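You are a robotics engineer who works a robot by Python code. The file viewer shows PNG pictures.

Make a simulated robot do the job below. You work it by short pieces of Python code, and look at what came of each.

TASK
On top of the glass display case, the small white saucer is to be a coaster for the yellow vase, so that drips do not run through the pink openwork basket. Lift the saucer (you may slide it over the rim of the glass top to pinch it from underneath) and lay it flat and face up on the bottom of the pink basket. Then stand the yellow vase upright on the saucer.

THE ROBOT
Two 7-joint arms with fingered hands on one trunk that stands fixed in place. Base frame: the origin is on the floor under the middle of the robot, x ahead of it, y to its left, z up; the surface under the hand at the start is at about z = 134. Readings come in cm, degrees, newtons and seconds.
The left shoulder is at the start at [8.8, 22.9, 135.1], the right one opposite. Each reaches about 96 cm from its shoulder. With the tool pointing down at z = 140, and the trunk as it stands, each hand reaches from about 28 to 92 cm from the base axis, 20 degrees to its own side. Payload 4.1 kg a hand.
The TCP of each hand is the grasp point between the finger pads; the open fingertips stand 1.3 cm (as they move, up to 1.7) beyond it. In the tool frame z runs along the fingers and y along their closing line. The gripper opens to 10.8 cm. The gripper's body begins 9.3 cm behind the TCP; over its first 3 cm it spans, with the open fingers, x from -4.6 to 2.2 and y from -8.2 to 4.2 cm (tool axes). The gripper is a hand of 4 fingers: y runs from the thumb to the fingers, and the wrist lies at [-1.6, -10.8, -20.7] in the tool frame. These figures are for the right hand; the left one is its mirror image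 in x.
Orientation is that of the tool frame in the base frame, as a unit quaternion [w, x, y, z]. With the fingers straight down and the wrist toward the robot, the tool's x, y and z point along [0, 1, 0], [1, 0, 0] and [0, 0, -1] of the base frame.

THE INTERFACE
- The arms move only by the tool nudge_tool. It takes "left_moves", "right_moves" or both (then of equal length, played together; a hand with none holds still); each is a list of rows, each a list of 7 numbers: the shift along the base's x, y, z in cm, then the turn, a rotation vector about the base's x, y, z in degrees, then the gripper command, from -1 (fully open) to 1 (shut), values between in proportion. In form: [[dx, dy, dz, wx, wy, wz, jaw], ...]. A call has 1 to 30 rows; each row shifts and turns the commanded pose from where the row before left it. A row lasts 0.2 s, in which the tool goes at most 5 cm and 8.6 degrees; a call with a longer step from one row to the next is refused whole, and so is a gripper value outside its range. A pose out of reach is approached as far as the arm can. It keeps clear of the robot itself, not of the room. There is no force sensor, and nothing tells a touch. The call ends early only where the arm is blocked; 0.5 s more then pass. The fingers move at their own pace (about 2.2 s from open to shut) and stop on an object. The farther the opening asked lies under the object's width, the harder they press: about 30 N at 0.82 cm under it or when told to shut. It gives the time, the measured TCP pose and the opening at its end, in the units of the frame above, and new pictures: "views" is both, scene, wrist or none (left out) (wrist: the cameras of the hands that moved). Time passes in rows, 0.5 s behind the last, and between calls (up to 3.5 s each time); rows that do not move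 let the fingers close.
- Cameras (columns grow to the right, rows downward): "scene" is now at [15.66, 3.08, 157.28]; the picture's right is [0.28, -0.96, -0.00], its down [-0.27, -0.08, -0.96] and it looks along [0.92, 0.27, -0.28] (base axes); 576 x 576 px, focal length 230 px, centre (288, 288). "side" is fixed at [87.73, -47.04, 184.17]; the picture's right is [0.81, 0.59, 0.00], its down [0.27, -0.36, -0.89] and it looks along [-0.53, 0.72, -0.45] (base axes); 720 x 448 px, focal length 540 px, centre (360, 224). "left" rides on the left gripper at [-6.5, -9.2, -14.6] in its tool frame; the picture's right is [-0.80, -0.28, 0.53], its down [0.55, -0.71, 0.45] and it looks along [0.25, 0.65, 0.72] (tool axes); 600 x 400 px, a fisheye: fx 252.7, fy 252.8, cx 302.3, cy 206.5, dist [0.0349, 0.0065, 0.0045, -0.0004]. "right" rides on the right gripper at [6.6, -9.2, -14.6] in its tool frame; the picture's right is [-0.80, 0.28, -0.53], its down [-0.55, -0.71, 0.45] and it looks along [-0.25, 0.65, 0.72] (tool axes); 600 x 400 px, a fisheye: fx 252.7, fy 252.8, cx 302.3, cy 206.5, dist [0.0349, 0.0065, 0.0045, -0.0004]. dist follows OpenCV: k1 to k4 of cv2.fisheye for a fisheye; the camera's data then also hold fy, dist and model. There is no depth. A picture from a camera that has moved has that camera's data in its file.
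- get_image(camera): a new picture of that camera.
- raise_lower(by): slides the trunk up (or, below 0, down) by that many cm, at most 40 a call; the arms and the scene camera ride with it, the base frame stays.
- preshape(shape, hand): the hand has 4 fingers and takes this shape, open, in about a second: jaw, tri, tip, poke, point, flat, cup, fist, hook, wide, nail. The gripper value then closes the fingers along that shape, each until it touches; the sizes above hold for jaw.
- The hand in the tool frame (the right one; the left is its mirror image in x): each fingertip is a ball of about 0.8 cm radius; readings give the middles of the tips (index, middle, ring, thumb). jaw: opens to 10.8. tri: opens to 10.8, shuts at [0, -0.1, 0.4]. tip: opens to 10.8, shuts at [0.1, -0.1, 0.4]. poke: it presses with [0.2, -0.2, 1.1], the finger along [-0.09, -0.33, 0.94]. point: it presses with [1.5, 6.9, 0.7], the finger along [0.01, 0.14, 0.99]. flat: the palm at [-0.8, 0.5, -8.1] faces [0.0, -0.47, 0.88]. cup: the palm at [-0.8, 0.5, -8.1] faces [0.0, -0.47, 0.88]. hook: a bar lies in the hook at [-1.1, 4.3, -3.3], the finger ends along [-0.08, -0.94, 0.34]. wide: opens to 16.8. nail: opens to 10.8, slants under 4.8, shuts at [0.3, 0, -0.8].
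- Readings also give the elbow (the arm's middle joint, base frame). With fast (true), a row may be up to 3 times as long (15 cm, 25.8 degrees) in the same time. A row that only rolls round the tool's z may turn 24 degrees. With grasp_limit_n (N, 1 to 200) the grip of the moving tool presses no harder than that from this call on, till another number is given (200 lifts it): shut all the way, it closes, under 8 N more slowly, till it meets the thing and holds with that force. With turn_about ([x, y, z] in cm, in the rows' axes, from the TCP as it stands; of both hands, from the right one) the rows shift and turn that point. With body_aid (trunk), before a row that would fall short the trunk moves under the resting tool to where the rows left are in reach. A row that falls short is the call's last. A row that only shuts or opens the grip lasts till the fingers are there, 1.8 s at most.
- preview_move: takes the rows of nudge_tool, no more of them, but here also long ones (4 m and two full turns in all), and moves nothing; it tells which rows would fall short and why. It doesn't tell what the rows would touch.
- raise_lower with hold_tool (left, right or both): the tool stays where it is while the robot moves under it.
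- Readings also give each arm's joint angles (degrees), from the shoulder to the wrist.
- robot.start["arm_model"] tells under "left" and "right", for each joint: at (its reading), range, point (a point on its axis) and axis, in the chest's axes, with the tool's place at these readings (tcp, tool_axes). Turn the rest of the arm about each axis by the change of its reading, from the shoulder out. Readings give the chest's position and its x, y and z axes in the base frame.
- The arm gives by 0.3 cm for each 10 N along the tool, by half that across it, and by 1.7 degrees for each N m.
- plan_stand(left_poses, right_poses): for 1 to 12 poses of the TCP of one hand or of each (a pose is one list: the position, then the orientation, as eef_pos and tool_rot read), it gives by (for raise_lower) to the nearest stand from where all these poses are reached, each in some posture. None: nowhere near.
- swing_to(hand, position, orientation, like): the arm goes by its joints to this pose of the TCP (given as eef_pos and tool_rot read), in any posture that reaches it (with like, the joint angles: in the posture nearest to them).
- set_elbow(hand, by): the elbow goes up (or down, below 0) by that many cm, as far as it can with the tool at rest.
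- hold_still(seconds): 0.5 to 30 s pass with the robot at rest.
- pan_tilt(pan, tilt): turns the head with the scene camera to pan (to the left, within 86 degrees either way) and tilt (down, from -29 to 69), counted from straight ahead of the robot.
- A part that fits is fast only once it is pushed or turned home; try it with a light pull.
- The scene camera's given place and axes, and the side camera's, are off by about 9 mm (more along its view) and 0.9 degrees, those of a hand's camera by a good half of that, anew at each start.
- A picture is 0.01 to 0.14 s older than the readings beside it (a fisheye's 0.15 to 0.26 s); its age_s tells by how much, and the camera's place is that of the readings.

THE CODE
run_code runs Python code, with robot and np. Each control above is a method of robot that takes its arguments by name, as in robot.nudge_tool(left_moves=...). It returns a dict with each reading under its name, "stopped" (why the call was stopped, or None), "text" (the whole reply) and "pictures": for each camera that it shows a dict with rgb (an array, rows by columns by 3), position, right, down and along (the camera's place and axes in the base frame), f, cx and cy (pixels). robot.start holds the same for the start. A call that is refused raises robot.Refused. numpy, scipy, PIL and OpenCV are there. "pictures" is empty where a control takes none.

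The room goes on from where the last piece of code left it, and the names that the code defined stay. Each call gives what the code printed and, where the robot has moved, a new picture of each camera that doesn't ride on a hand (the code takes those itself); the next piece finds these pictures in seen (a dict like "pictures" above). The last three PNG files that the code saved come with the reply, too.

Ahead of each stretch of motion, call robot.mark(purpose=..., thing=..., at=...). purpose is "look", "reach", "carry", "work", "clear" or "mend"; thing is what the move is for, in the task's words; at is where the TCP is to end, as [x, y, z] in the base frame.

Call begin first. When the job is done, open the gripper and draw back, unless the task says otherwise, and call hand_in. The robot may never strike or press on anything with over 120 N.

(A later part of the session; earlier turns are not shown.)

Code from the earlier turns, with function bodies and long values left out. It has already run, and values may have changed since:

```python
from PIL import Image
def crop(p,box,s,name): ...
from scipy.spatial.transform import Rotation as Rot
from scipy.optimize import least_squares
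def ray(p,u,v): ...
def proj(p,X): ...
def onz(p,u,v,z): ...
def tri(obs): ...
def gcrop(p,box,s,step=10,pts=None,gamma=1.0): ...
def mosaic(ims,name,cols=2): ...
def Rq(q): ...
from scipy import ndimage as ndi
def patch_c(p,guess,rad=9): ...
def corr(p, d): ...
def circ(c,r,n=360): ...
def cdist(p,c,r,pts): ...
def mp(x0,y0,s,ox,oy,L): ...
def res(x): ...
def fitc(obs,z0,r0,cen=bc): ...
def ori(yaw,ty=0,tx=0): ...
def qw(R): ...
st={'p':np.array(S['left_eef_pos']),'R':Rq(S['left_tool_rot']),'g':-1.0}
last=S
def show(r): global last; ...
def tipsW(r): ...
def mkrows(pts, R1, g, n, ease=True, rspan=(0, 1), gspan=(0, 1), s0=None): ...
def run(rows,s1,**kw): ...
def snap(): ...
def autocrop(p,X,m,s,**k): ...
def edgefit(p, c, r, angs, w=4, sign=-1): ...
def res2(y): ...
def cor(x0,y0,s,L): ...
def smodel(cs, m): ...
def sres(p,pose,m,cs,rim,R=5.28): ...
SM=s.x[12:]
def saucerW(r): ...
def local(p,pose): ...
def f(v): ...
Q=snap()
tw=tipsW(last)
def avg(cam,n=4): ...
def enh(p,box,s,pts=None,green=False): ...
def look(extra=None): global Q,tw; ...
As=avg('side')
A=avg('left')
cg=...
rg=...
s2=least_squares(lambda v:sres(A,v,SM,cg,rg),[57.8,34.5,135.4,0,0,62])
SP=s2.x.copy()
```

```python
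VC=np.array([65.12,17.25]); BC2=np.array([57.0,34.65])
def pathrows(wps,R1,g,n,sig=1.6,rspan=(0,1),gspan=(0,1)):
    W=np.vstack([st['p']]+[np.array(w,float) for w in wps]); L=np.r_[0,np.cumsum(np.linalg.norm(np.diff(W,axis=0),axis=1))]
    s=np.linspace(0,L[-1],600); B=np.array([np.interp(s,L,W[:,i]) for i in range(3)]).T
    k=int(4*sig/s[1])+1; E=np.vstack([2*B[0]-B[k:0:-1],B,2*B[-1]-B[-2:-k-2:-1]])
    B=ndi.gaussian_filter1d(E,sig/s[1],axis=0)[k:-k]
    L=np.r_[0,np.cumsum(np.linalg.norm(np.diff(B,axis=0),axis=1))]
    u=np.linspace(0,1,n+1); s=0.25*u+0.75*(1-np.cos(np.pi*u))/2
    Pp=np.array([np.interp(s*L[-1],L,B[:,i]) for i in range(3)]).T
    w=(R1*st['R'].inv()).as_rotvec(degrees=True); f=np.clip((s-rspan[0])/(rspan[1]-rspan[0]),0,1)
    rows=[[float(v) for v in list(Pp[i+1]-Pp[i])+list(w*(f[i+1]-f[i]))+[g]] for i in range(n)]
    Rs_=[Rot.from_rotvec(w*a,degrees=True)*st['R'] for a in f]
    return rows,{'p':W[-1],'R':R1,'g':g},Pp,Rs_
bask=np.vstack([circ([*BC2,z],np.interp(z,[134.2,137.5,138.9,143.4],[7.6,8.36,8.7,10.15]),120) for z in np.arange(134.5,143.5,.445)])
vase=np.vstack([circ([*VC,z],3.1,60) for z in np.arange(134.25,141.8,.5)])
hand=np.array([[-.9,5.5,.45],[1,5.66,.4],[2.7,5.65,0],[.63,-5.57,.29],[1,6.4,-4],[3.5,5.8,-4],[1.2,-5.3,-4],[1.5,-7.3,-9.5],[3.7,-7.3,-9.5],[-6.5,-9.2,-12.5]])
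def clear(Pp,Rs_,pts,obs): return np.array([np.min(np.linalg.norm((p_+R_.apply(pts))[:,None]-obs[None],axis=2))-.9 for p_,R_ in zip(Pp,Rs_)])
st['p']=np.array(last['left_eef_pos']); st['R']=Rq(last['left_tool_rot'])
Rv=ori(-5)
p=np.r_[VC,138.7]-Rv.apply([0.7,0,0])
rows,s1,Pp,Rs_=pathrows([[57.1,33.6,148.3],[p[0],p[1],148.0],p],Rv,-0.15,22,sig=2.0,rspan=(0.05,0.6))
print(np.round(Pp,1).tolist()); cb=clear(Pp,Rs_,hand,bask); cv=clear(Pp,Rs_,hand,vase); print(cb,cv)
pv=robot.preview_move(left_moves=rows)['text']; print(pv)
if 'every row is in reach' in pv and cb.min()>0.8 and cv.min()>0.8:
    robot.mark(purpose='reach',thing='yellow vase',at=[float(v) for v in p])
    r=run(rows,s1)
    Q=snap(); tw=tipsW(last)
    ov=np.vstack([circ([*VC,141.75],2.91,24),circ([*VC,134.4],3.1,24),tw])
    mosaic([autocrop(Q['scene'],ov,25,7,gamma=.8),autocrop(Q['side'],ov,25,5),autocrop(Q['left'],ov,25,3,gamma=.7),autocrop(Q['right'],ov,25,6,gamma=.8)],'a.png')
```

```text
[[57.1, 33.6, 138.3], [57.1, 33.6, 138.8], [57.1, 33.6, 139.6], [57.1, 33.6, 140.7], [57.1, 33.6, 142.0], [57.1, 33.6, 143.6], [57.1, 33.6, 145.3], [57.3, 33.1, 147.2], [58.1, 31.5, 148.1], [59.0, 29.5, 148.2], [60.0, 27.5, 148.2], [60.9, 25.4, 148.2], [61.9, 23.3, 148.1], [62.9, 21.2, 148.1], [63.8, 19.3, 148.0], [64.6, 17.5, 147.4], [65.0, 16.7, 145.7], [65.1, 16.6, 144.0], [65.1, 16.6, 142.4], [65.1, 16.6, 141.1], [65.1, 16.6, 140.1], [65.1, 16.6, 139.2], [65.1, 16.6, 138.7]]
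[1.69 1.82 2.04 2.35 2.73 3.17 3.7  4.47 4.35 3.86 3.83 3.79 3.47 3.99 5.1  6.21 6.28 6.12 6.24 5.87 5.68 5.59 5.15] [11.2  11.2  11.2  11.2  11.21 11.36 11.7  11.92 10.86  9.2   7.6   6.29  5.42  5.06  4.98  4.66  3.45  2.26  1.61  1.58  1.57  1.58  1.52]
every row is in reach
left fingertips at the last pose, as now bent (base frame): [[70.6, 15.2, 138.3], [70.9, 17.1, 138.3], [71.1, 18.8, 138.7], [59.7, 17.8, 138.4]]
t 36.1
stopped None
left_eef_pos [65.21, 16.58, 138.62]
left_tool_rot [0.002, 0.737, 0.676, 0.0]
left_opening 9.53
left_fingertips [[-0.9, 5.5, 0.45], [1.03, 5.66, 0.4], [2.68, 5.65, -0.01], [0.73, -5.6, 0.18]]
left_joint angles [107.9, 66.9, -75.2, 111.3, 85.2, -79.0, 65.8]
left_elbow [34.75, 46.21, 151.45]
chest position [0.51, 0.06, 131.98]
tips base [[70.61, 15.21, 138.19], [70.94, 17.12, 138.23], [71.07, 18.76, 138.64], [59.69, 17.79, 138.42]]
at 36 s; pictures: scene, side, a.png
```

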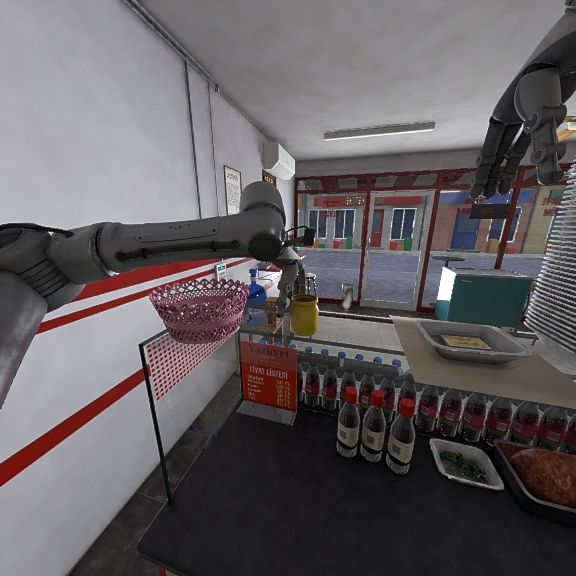

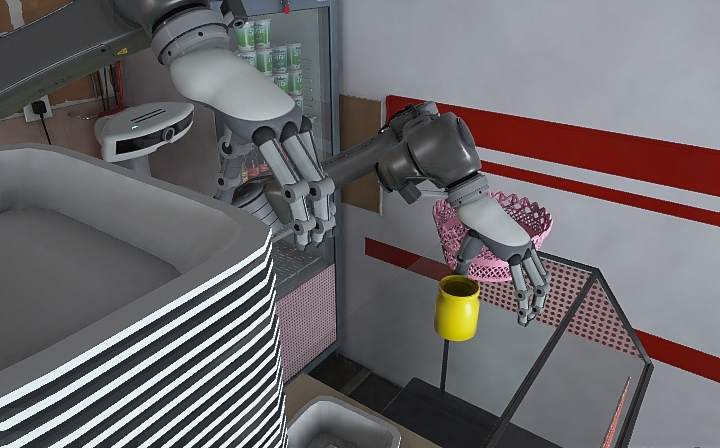

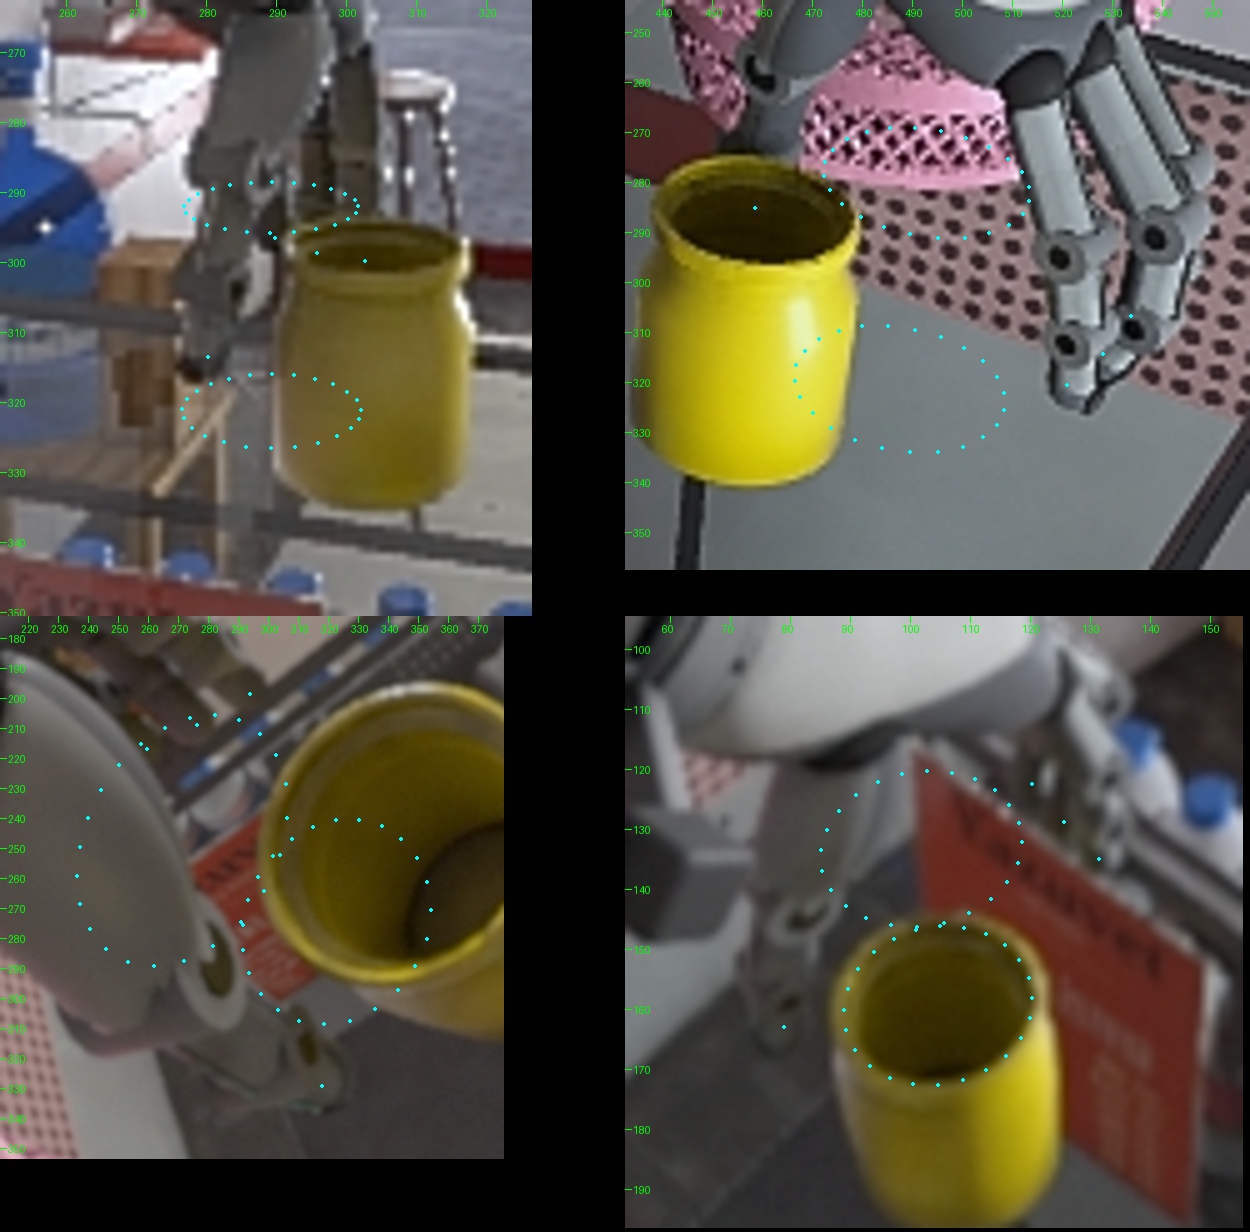

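```python
Q=snap(); Q10=Q; last10=last
print(robot.preview_move(left_moves=[[0,0,0,0,0,0,-0.15]])['text'])
mosaic([gcrop(Q['scene'],(270,280,330,345),10,gamma=.8),gcrop(Q['side'],(425,265,495,348),8),gcrop(Q['left'],(285,180,445,330),4,gamma=.7),gcrop(Q['right'],(70,135,135,210),9,gamma=.8)],'a.png')
Image.fromarray((255*(Q['left']['rgb']/255.)**.7).astype(np.uint8)).resize((1200,800),Image.BICUBIC).save('b.png')
```

```text
every row is in reach
left fingertips at the last pose, as now bent (base frame): [[70.6, 15.2, 138.3], [70.9, 17.1, 138.3], [71.1, 18.8, 138.7], [59.7, 17.8, 138.5]]
at 36 s; pictures: scene, side, a.png, b.png
```

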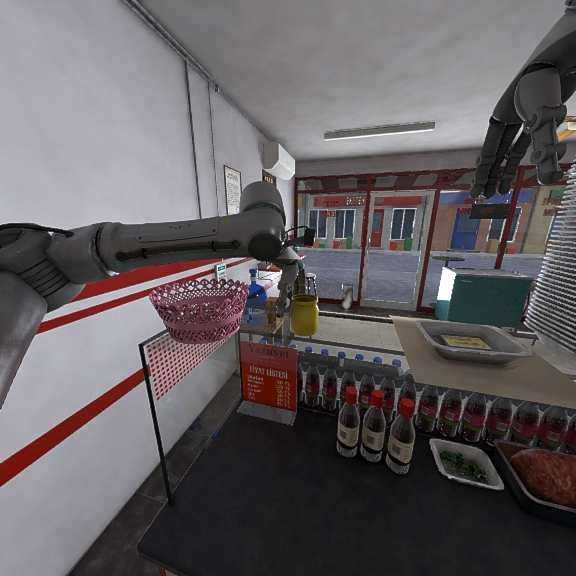

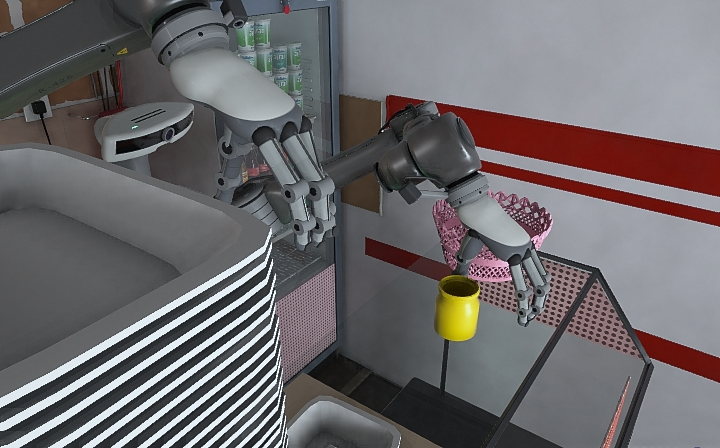

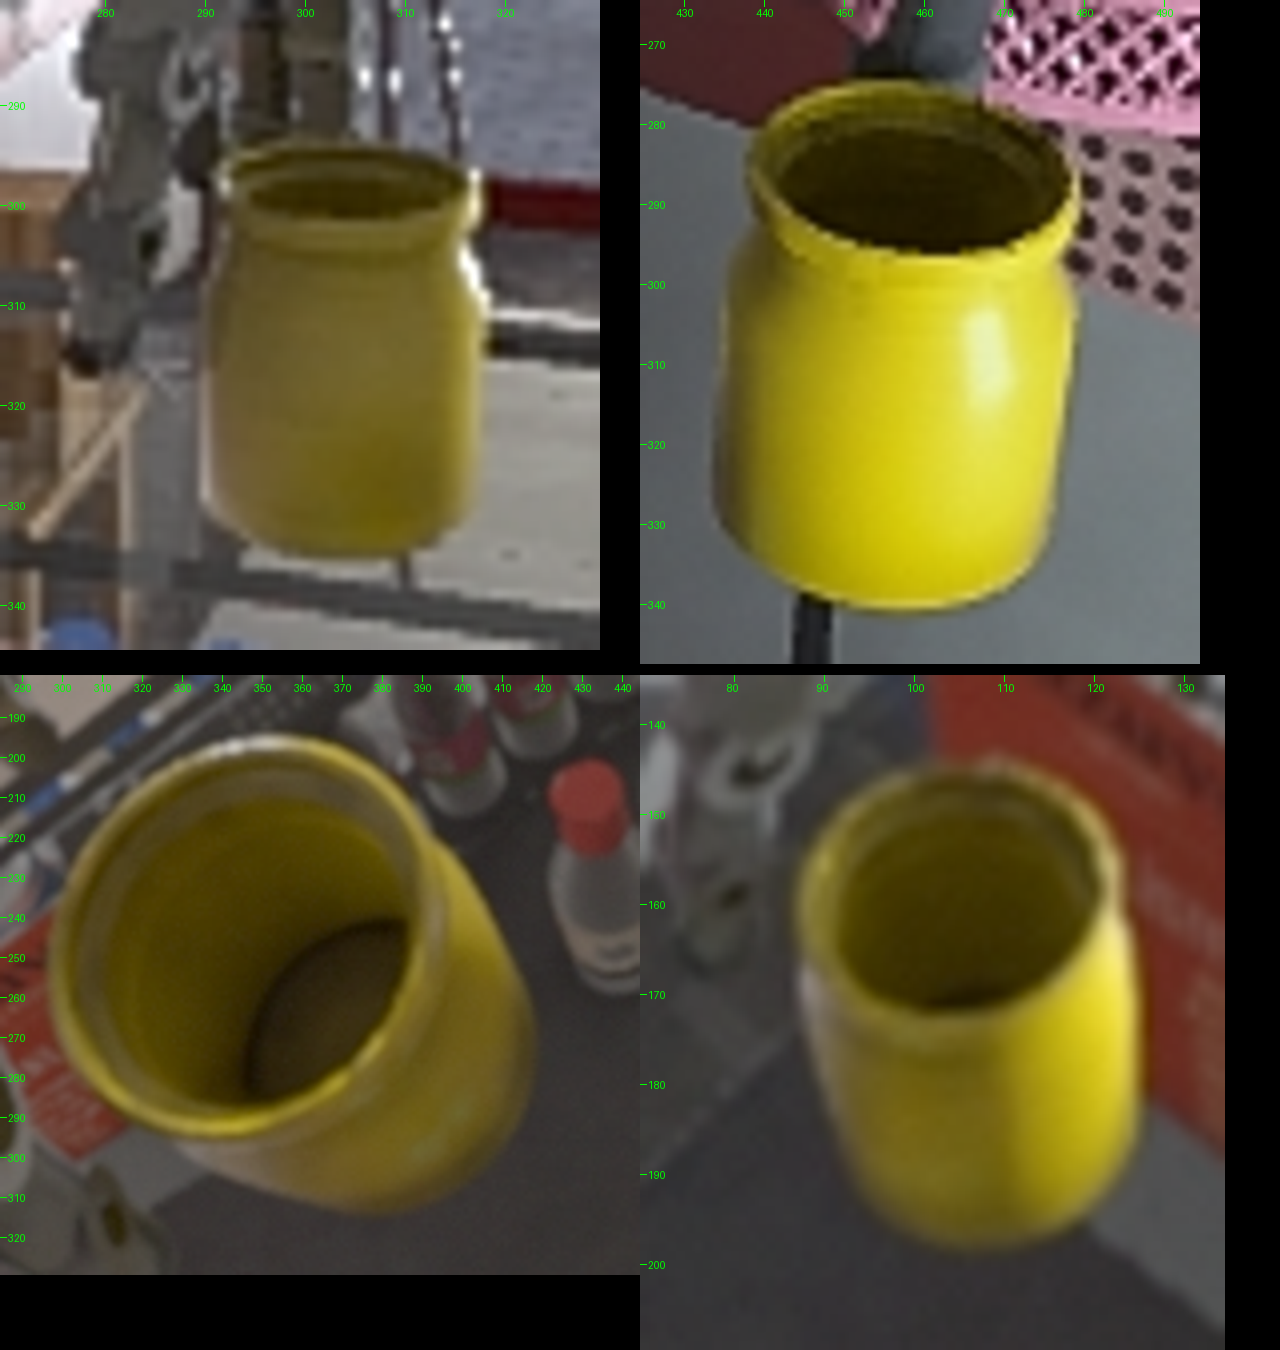

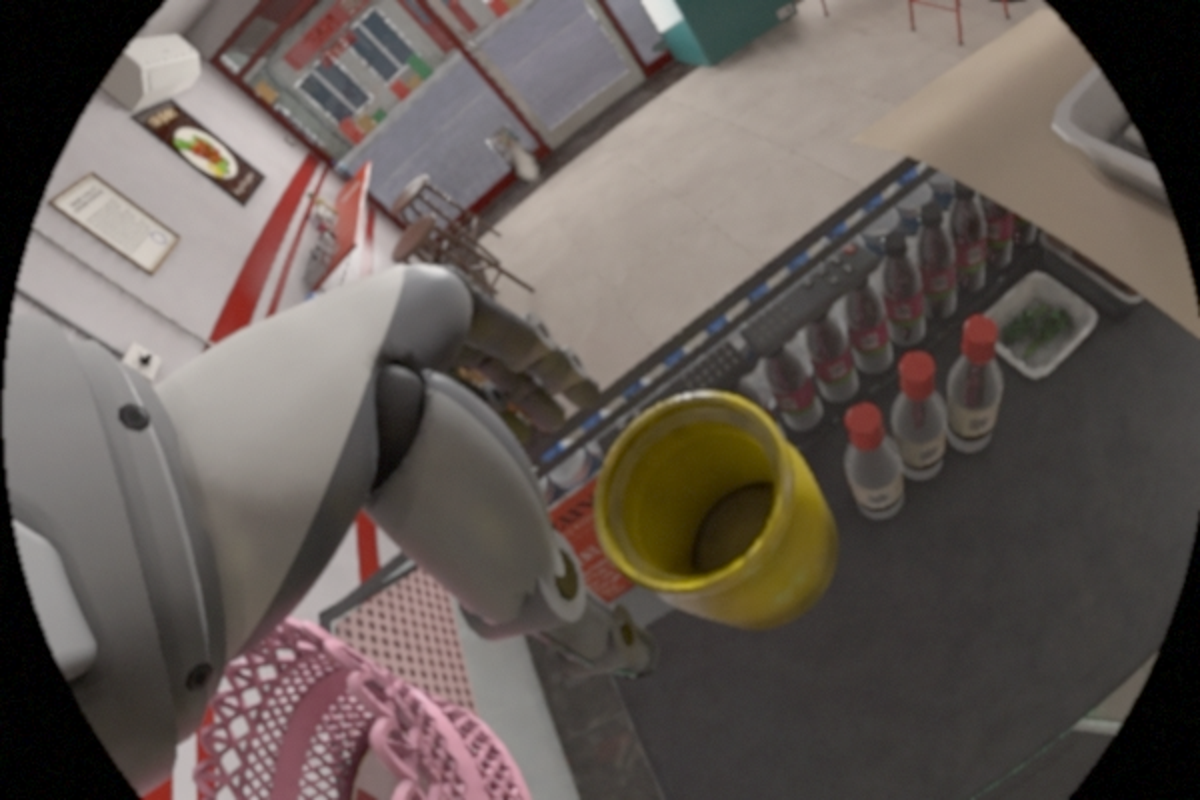

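```python
rv={'scene':mp(270,280,10,0,0,[(222,178),(350,140),(482,187),(350,220)]),
'side':mp(425,265,8,640,0,[(746,160),(880,79),(1000,106),(1082,190),(930,265),(810,235)]),
'left':mp(285,180,4,0,675,[(47,950),(100,805),(250,734),(370,768),(440,900),(390,1040),(220,1138),(100,1090)]),
'right':mp(70,135,9,640,675,[(797,900),(860,795),(980,758),(1123,875),(950,1030)])}
s=least_squares(lambda v:np.concatenate([cdist(Q[c],v[:3],v[3],L)/(2 if c=='left' else 1) for c,L in rv.items()]),[62,13,141.75,2.9]); print(s.x,np.round(s.fun,1))
VC2=s.x[:2].copy()
vase=np.vstack([circ([*VC2,z],3.1,60) for z in np.arange(134.25,141.8,.5)])
st['p']=np.array(last['left_eef_pos']); st['R']=Rq(last['left_tool_rot'])
p=np.r_[VC2,138.6]-Rv.apply([0.7,0,0]); print(p, Rv.inv().apply(np.r_[VC2,138.6]-st['p']))
rows,s1,Pp=mkrows([[p[0]+0.15,st['p'][1]+0.2,138.6],[p[0]+0.1,st['p'][1]-1,138.6],p],Rv,-0.15,8)
print(np.round(Pp,1).tolist(),clear(Pp,[Rv]*len(Pp),hand,vase),clear(Pp,[Rv]*len(Pp),hand,bask)); print(robot.preview_move(left_moves=rows)['text'])
```

```text
[ 62.03  12.92 141.87   2.89] [-0.3 -0.4 -0.2  0.1  1.5  0.3 -0.8 -0.9  0.3  0.8  0.5  1.9  0.5 -0.7 -0.7 -1.3 -0.4 -0.4  1.5 -0.  -0.8 -0.5  1.4]
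[ 61.96  12.23 138.6 ] [-3.92 -2.85  0.02]
[[65.2, 16.6, 138.6], [64.8, 16.6, 138.6], [64.1, 16.6, 138.6], [63.1, 16.3, 138.6], [62.3, 15.5, 138.6], [62.1, 14.4, 138.6], [62.0, 13.4, 138.6], [62.0, 12.6, 138.6], [62.0, 12.2, 138.6]] [1.31 1.5  1.89 2.33 1.84 1.46 1.47 1.56 1.48] [5.07 5.04 5.03 5.2  5.8  6.66 7.47 8.09 8.43]
every row is in reach
left fingertips at the last pose, as now bent (base frame): [[67.3, 10.8, 138.3], [67.6, 12.7, 138.3], [67.9, 14.4, 138.7], [56.4, 13.4, 138.5]]
at 36 s; pictures: scene, side
```

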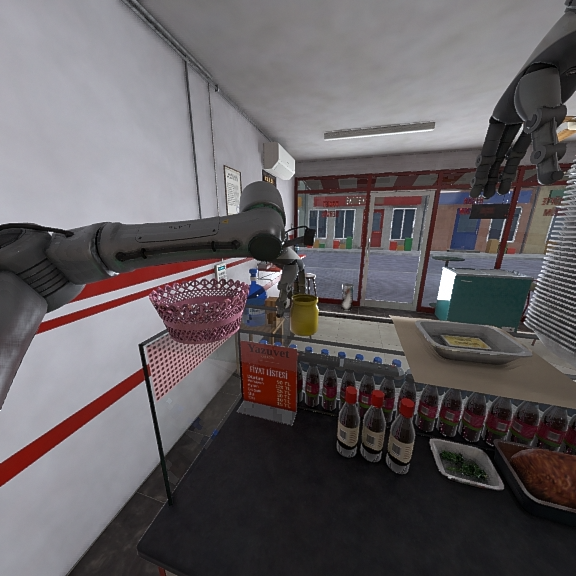

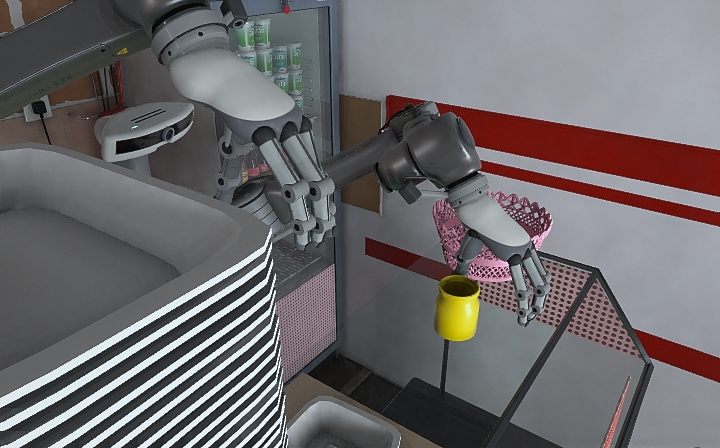

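```python
rows,s1,Pp=mkrows([[p[0]+0.15,st['p'][1]+0.2,138.6],[p[0]+0.1,st['p'][1]-1,138.6],p],Rv,-0.28,8)
for r_ in rows: r_[6]=-0.28
robot.mark(purpose='reach',thing='yellow vase',at=[float(v) for v in p])
r=run(rows,s1)
def lookv(vc,dz=0):
    global Q,tw
    Q=snap(); tw=tipsW(last)
    ov=np.vstack([circ([*vc,141.8+dz],2.91,24),circ([*vc,134.4+dz],3.1,24),tw])
    mosaic([autocrop(Q['scene'],ov,25,7,gamma=.8),autocrop(Q['side'],ov,25,5),autocrop(Q['left'],ov,25,3,gamma=.7),autocrop(Q['right'],ov,25,6,gamma=.8)],'a.png')
lookv(VC2)
```

```text
t 38.2
stopped None
left_eef_pos [61.91, 12.18, 138.8]
left_tool_rot [0.002, 0.738, 0.675, 0.0]
left_opening 10.61
left_fingertips [[-0.94, 6.12, 0.42], [1.03, 6.07, 0.35], [2.68, 6.08, 0.02], [0.72, -6.09, 0.12]]
left_joint angles [109.7, 64.1, -74.0, 116.3, 85.3, -81.9, 73.6]
left_elbow [35.53, 44.99, 152.35]
chest position [0.5, 0.02, 131.96]
tips base [[67.92, 10.7, 138.4], [68.05, 12.66, 138.47], [68.2, 14.31, 138.79], [55.91, 13.44, 138.66]]
at 38 s; pictures: scene, side, a.png
```

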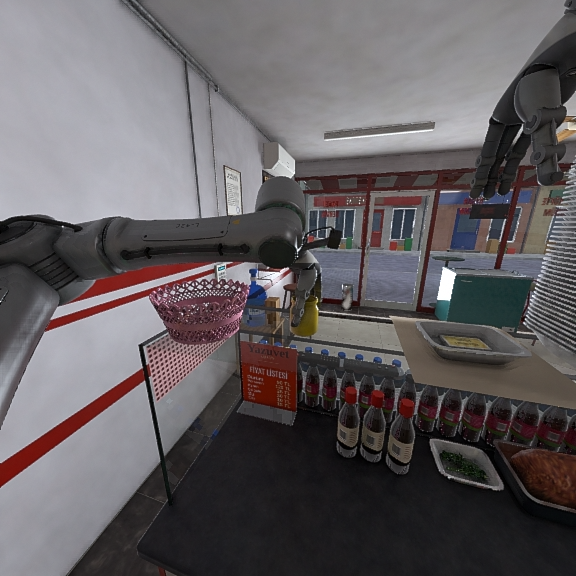

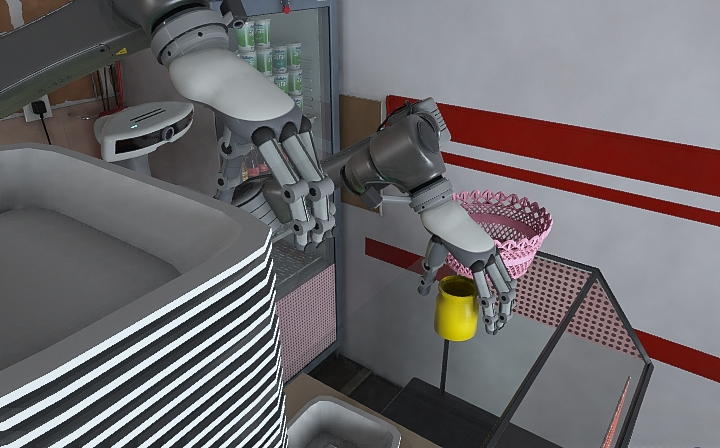

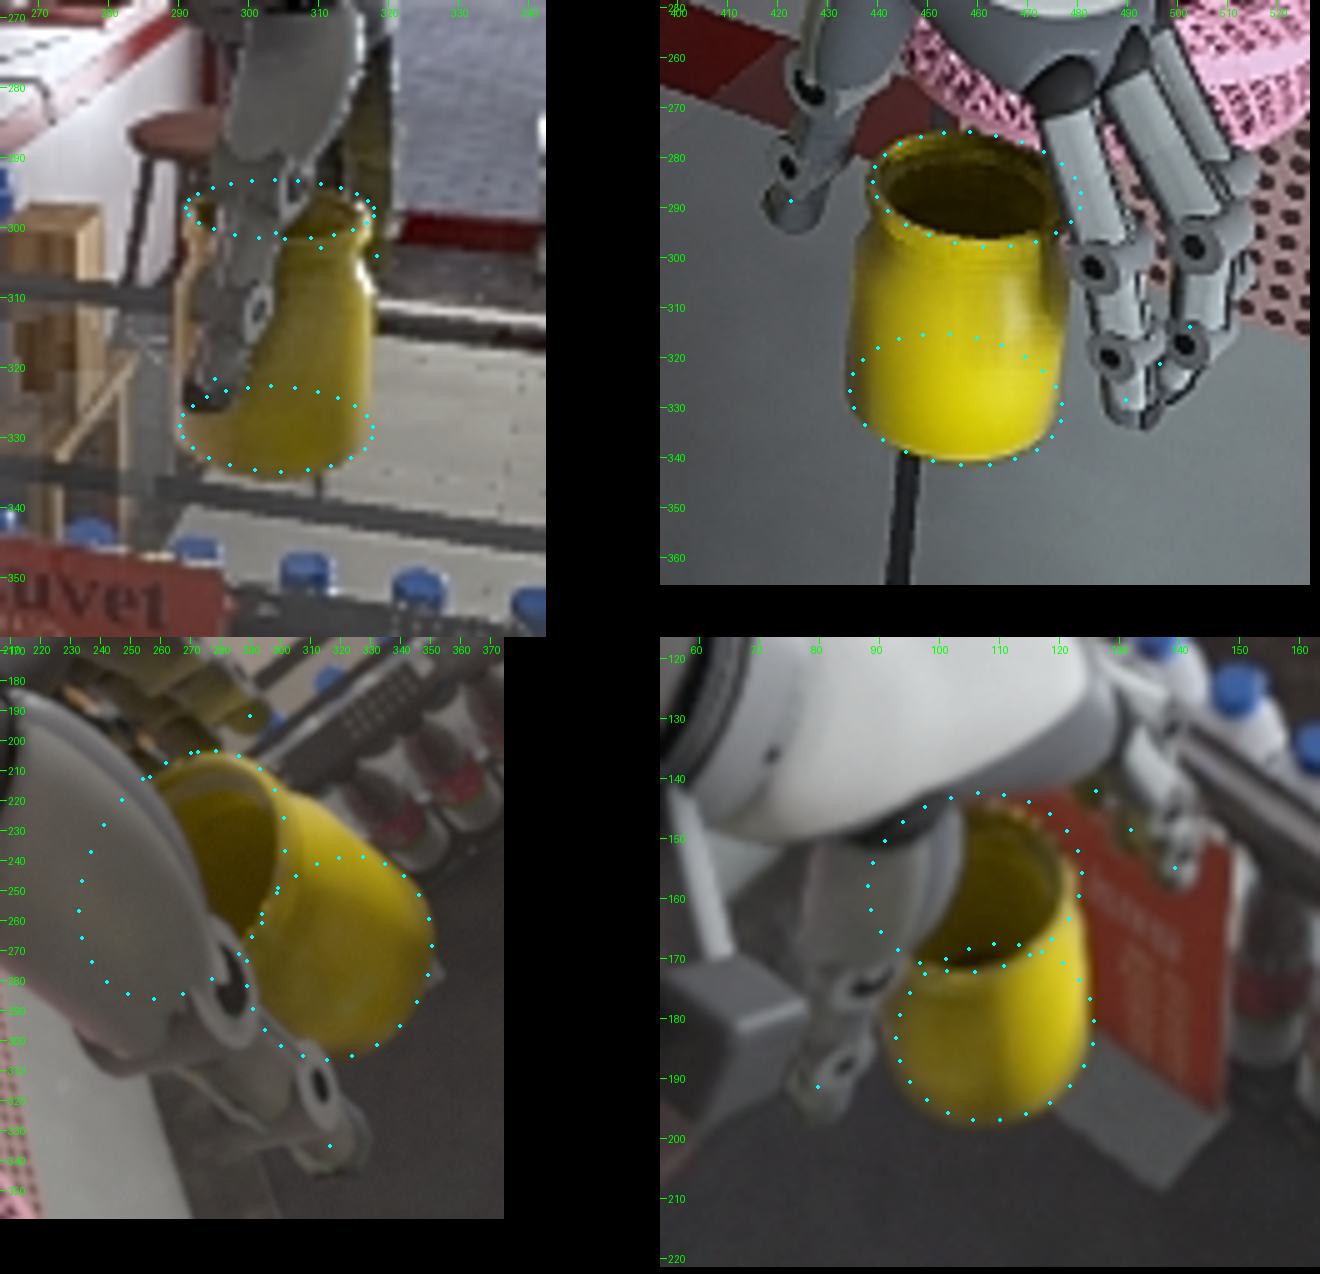

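```python
r=run([[0,0,0,0,0,0,1.0],[0,0,0,0,0,0,1.0]],{'g':1.0},grasp_limit_n=10)
lookv(VC2)
```

```text
t 40.7
stopped None
left_eef_pos [61.93, 12.18, 138.8]
left_tool_rot [0.002, 0.738, 0.675, 0.0]
left_opening 5.36
left_fingertips [[-0.83, 2.95, 0.42], [1.03, 3.28, 0.41], [2.84, 2.71, 0.01], [0.4, -3.97, 0.23]]
left_joint angles [109.6, 64.1, -74.0, 116.2, 85.3, -81.9, 73.6]
left_elbow [35.39, 44.76, 152.07]
chest position [0.48, 0.03, 131.96]
tips base [[64.8, 11.09, 138.39], [65.29, 12.91, 138.4], [64.88, 14.77, 138.79], [58.01, 12.93, 138.56]]
at 41 s; pictures: scene, side, a.png
```

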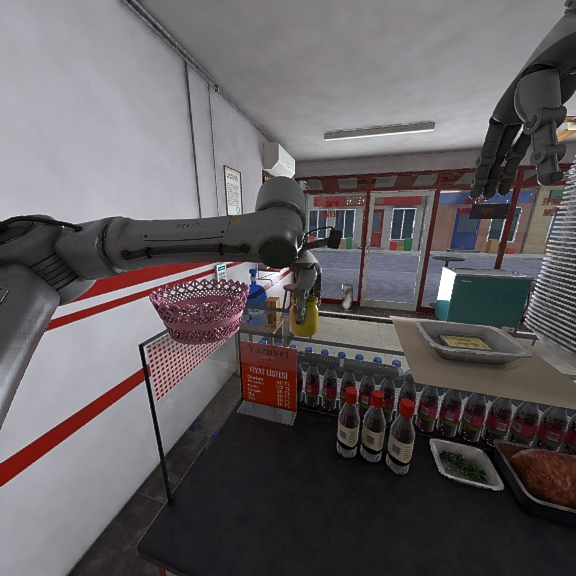

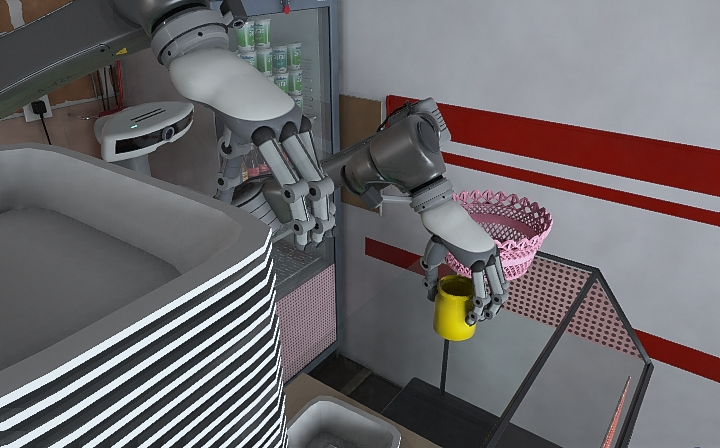

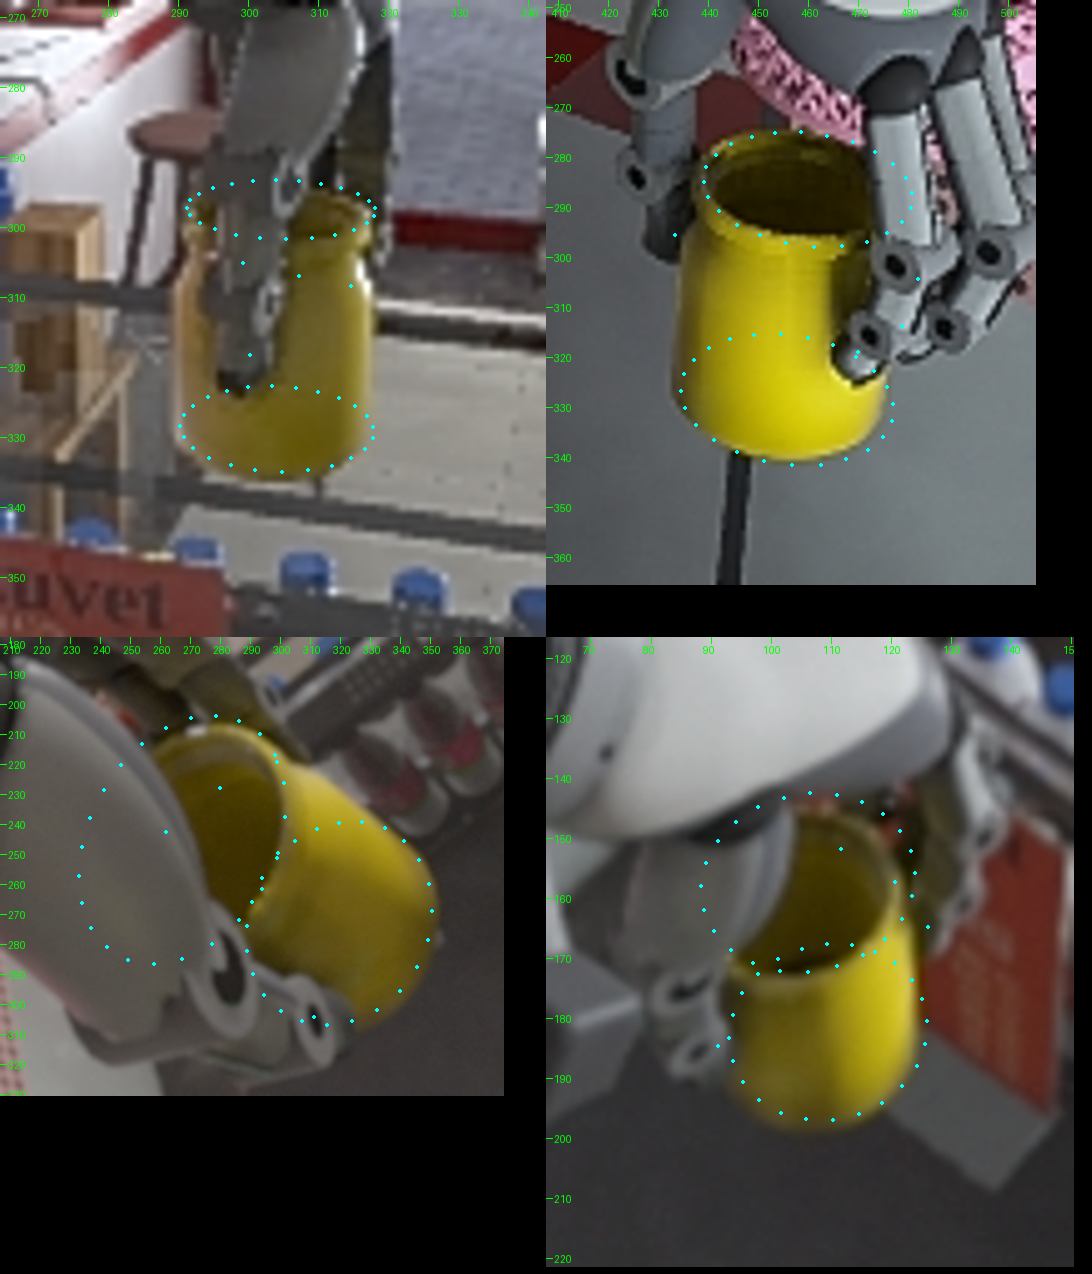

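```python
VIT=np.array([0.72,-0.3,4.9])
st['p']=np.array(last['left_eef_pos']); st['R']=Rq(last['left_tool_rot'])
robot.mark(purpose='carry',thing='yellow vase',at=[57.9,33.8,139.9])
rows=[[0,0,dz,0,0,0,1.0] for dz in (0.4,0.8,1.2,1.2,0.8)]
r=run(rows,{})
lookv(VC2+[-0.3,0.03],dz=last['left_eef_pos'][2]-138.8)
```

```text
t 42.3
stopped None
left_eef_pos [62.1, 12.28, 143.21]
left_tool_rot [0.002, 0.737, 0.676, 0.0]
left_opening 5.14
left_fingertips [[-0.9, 2.74, 0.42], [1.03, 3.28, 0.41], [2.84, 2.71, 0.01], [0.4, -3.97, 0.23]]
left_joint angles [114.0, 63.3, -73.1, 111.0, 89.8, -84.3, 69.7]
left_elbow [34.85, 43.66, 154.1]
chest position [0.5, 0.03, 131.82]
tips base [[64.75, 11.15, 142.8], [65.46, 13.02, 142.81], [65.04, 14.88, 143.2], [58.18, 13.02, 142.97]]
at 42 s; pictures: scene, side, a.png
```

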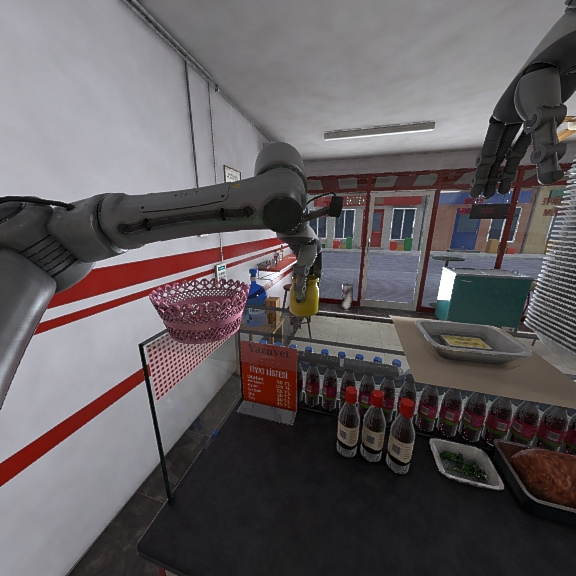

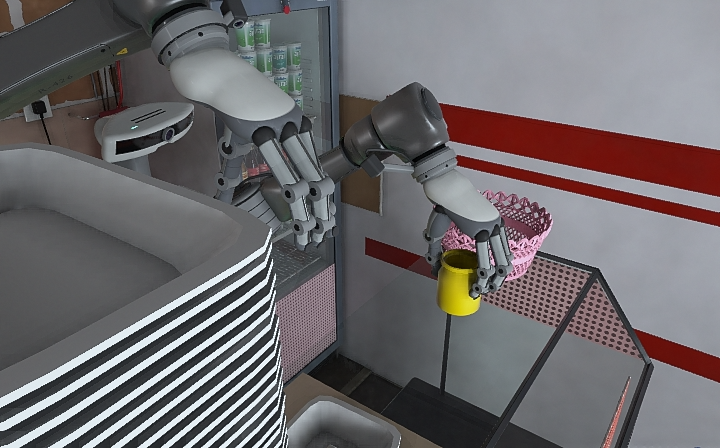

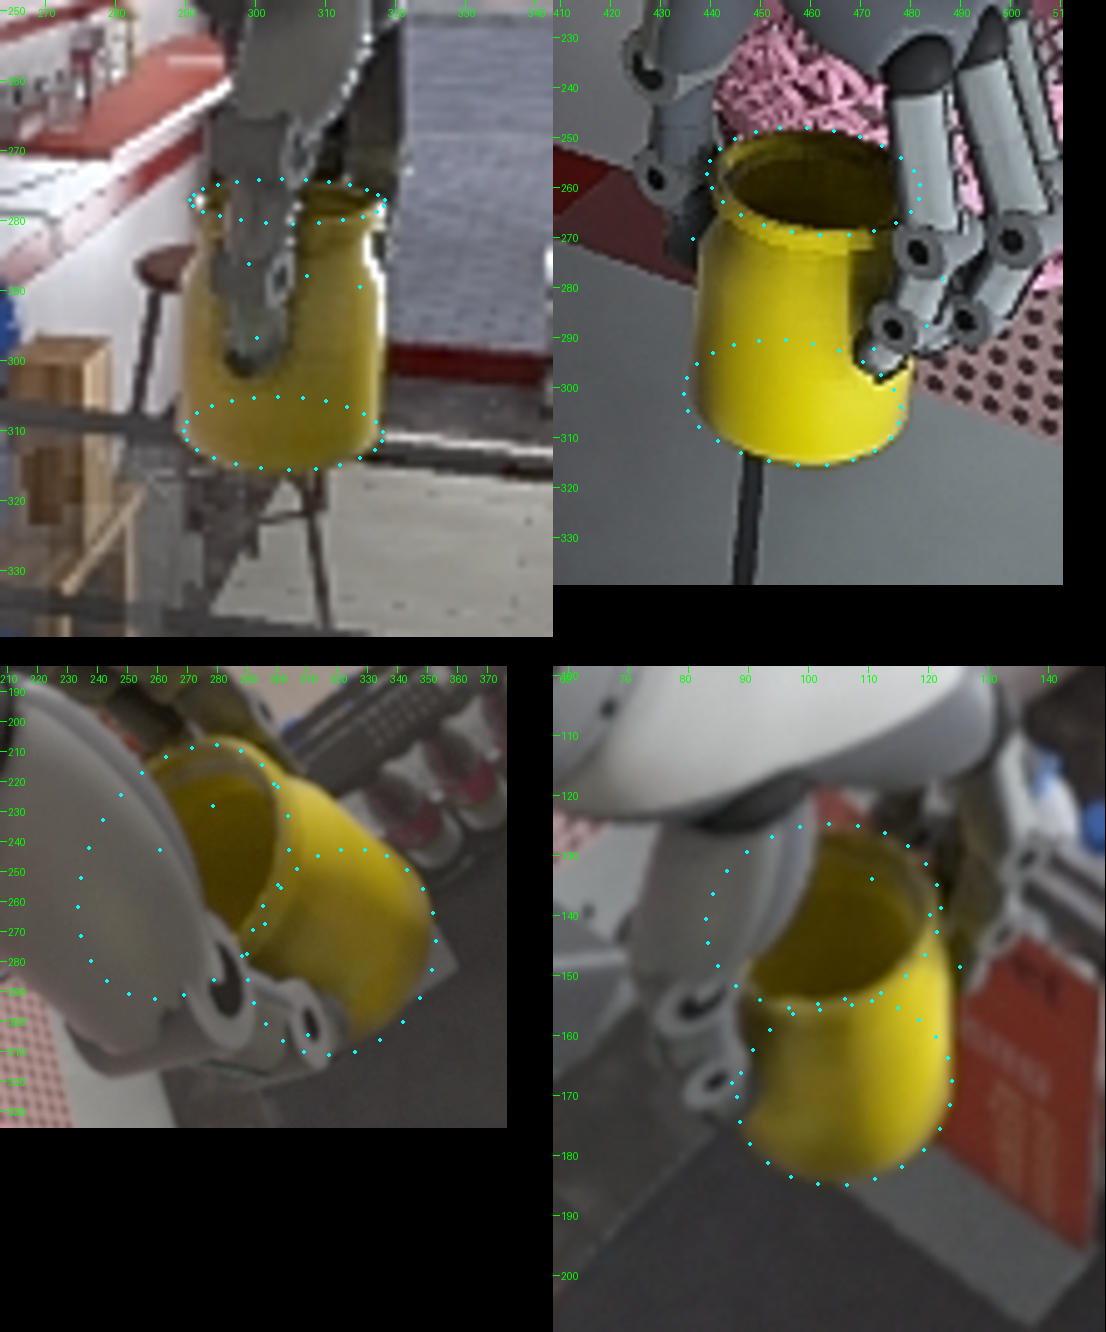

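```python
st['p']=np.array(last['left_eef_pos']); st['R']=Rq(last['left_tool_rot'])
p=np.r_[SP[:2],0]-Rv.apply([0.72,-0.25,0]); p[2]=148.8
rows,s1,Pp,Rs_=pathrows([[62.1,12.6,152.3],[p[0],p[1],152.5],p],Rv,1.0,20,sig=2.0)
vb=np.vstack([circ([0.72,-0.3,4.9],3.1,24),circ([0.72,-0.3,2],3.1,24)])
cb=clear(Pp,Rs_,vb,bask)+.9; print(np.round(Pp,1).tolist(),cb)
pv=robot.preview_move(left_moves=rows+[[0,0,-9,0,0,0,1]])['text']; print(pv)
if 'every row is in reach' in pv and cb.min()>2.5:
    r=run(rows,s1)
    Q=snap(); tw=tipsW(last)
    vbW=np.array(last['left_eef_pos'])+Rq(last['left_tool_rot']).apply(VIT)
    ov=np.vstack([circ(SP[:3],5.28,36),circ([*BC2,143.41],10.14,48),circ(vbW+[0,0,.5],3.1,24)])
    mosaic([autocrop(Q['scene'],ov,25,5,gamma=.8),autocrop(Q['side'],ov,25,4),autocrop(Q['left'],ov,15,4,gamma=.7),gcrop(Q['right'],(0,30,100,190),5,pts=proj(Q['right'],ov),gamma=.8)],'a.png')
```

```text
[[62.1, 12.3, 143.2], [62.1, 12.3, 143.8], [62.1, 12.3, 144.6], [62.1, 12.4, 145.7], [62.1, 12.4, 147.1], [62.1, 12.5, 148.7], [62.1, 12.8, 150.5], [61.8, 14.0, 152.0], [61.4, 16.1, 152.3], [61.0, 18.3, 152.4], [60.5, 20.5, 152.4], [60.1, 22.7, 152.4], [59.6, 24.9, 152.4], [59.2, 27.0, 152.4], [58.8, 28.9, 152.4], [58.4, 30.7, 152.4], [58.1, 32.3, 152.1], [57.9, 33.3, 151.2], [57.9, 33.6, 150.2], [57.9, 33.7, 149.3], [57.8, 33.7, 148.8]] [9.2  9.07 8.92 8.85 8.89 8.73 8.72 8.04 6.46 4.95 4.11 4.09 4.12 4.14 4.55 5.51 6.46 6.79 6.62 6.41 6.27]
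every row is in reach
left fingertips at the last pose, as now bent (base frame): [[60.4, 32.5, 139.3], [61.1, 34.4, 139.3], [60.6, 36.2, 139.7], [53.8, 34.4, 139.4]]
t 47.6
stopped None
left_eef_pos [57.63, 33.77, 148.59]
left_tool_rot [-0.001, 0.737, 0.675, 0.001]
left_opening 5.0
left_fingertips [[-0.96, 2.83, 0.46], [1.07, 3.23, 0.4], [2.73, 2.72, -0.01], [0.4, -3.97, 0.23]]
left_joint angles [112.5, 87.3, -68.2, 108.5, 99.7, -87.7, 44.3]
left_elbow [23.0, 54.44, 151.85]
chest position [0.36, 0.06, 131.89]
tips base [[60.37, 32.57, 148.13], [60.94, 34.55, 148.19], [60.58, 36.25, 148.61], [53.71, 34.52, 148.36]]
at 48 s; pictures: scene, side, a.png
```

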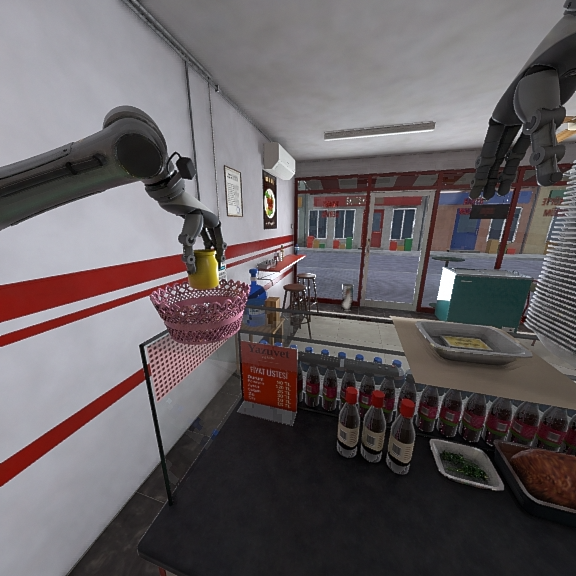

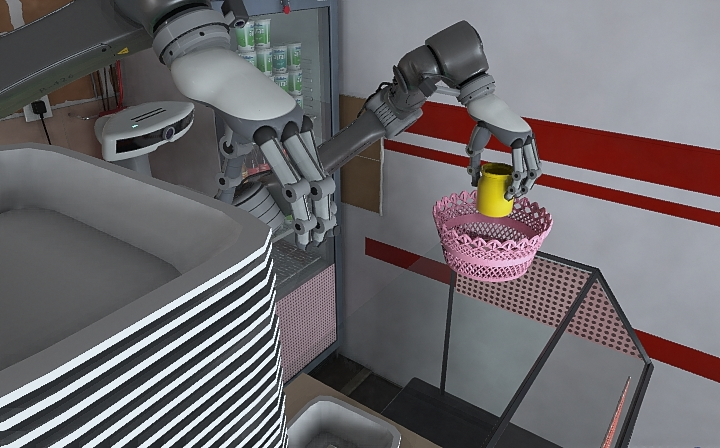

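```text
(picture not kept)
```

```python
tgt=np.r_[SP[:2],0]-Rq(last['left_tool_rot']).apply([0.72,-0.12,4.9]); tgt[2]=139.6
d=tgt-np.array(last['left_eef_pos']); print(tgt,d)
fr=np.array([.05,.11,.15,.17,.16,.13,.09,.06,.035,.025,.02]); fr/=fr.sum()
fx=np.zeros(11); fx[:4]=.25
rows=[[float(d[0]*a),float(d[1]*a),float(d[2]*b),0,0,0,1.0] for a,b in zip(fx,fr)]
Qa=Q
r=run(rows,{'p':tgt})
def lookf():
    global Q
    Q=snap()
    ov=np.vstack([circ(SP[:3],5.28,36),circ([SP[0],SP[1],135.25],3.1,24),circ([SP[0],SP[1],142.65],2.91,24)])
    mosaic([autocrop(Q['scene'],ov,35,6,gamma=.8),autocrop(Q['side'],ov,40,5),autocrop(Q['left'],ov,30,4,gamma=.6),gcrop(Q['right'],(0,50,100,190),5,pts=proj(Q['right'],ov),gamma=.8)],'a.png')
lookf()
```

```text
[ 57.71  33.73 139.6 ] [ 0.08 -0.04 -8.99]
t 50.3
stopped None
left_eef_pos [57.81, 33.58, 139.7]
left_tool_rot [-0.001, 0.737, 0.675, 0.001]
left_opening 5.07
left_fingertips [[-0.98, 2.82, 0.46], [1.07, 3.23, 0.4], [2.73, 2.72, -0.01], [0.4, -3.97, 0.23]]
left_joint angles [103.1, 91.8, -69.9, 119.9, 93.8, -77.8, 49.3]
left_elbow [21.23, 56.41, 149.14]
chest position [0.38, 0.06, 131.89]
tips base [[60.53, 32.36, 139.24], [61.12, 34.36, 139.3], [60.76, 36.06, 139.72], [53.89, 34.33, 139.47]]
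at 50 s; pictures: scene, side, a.png
```

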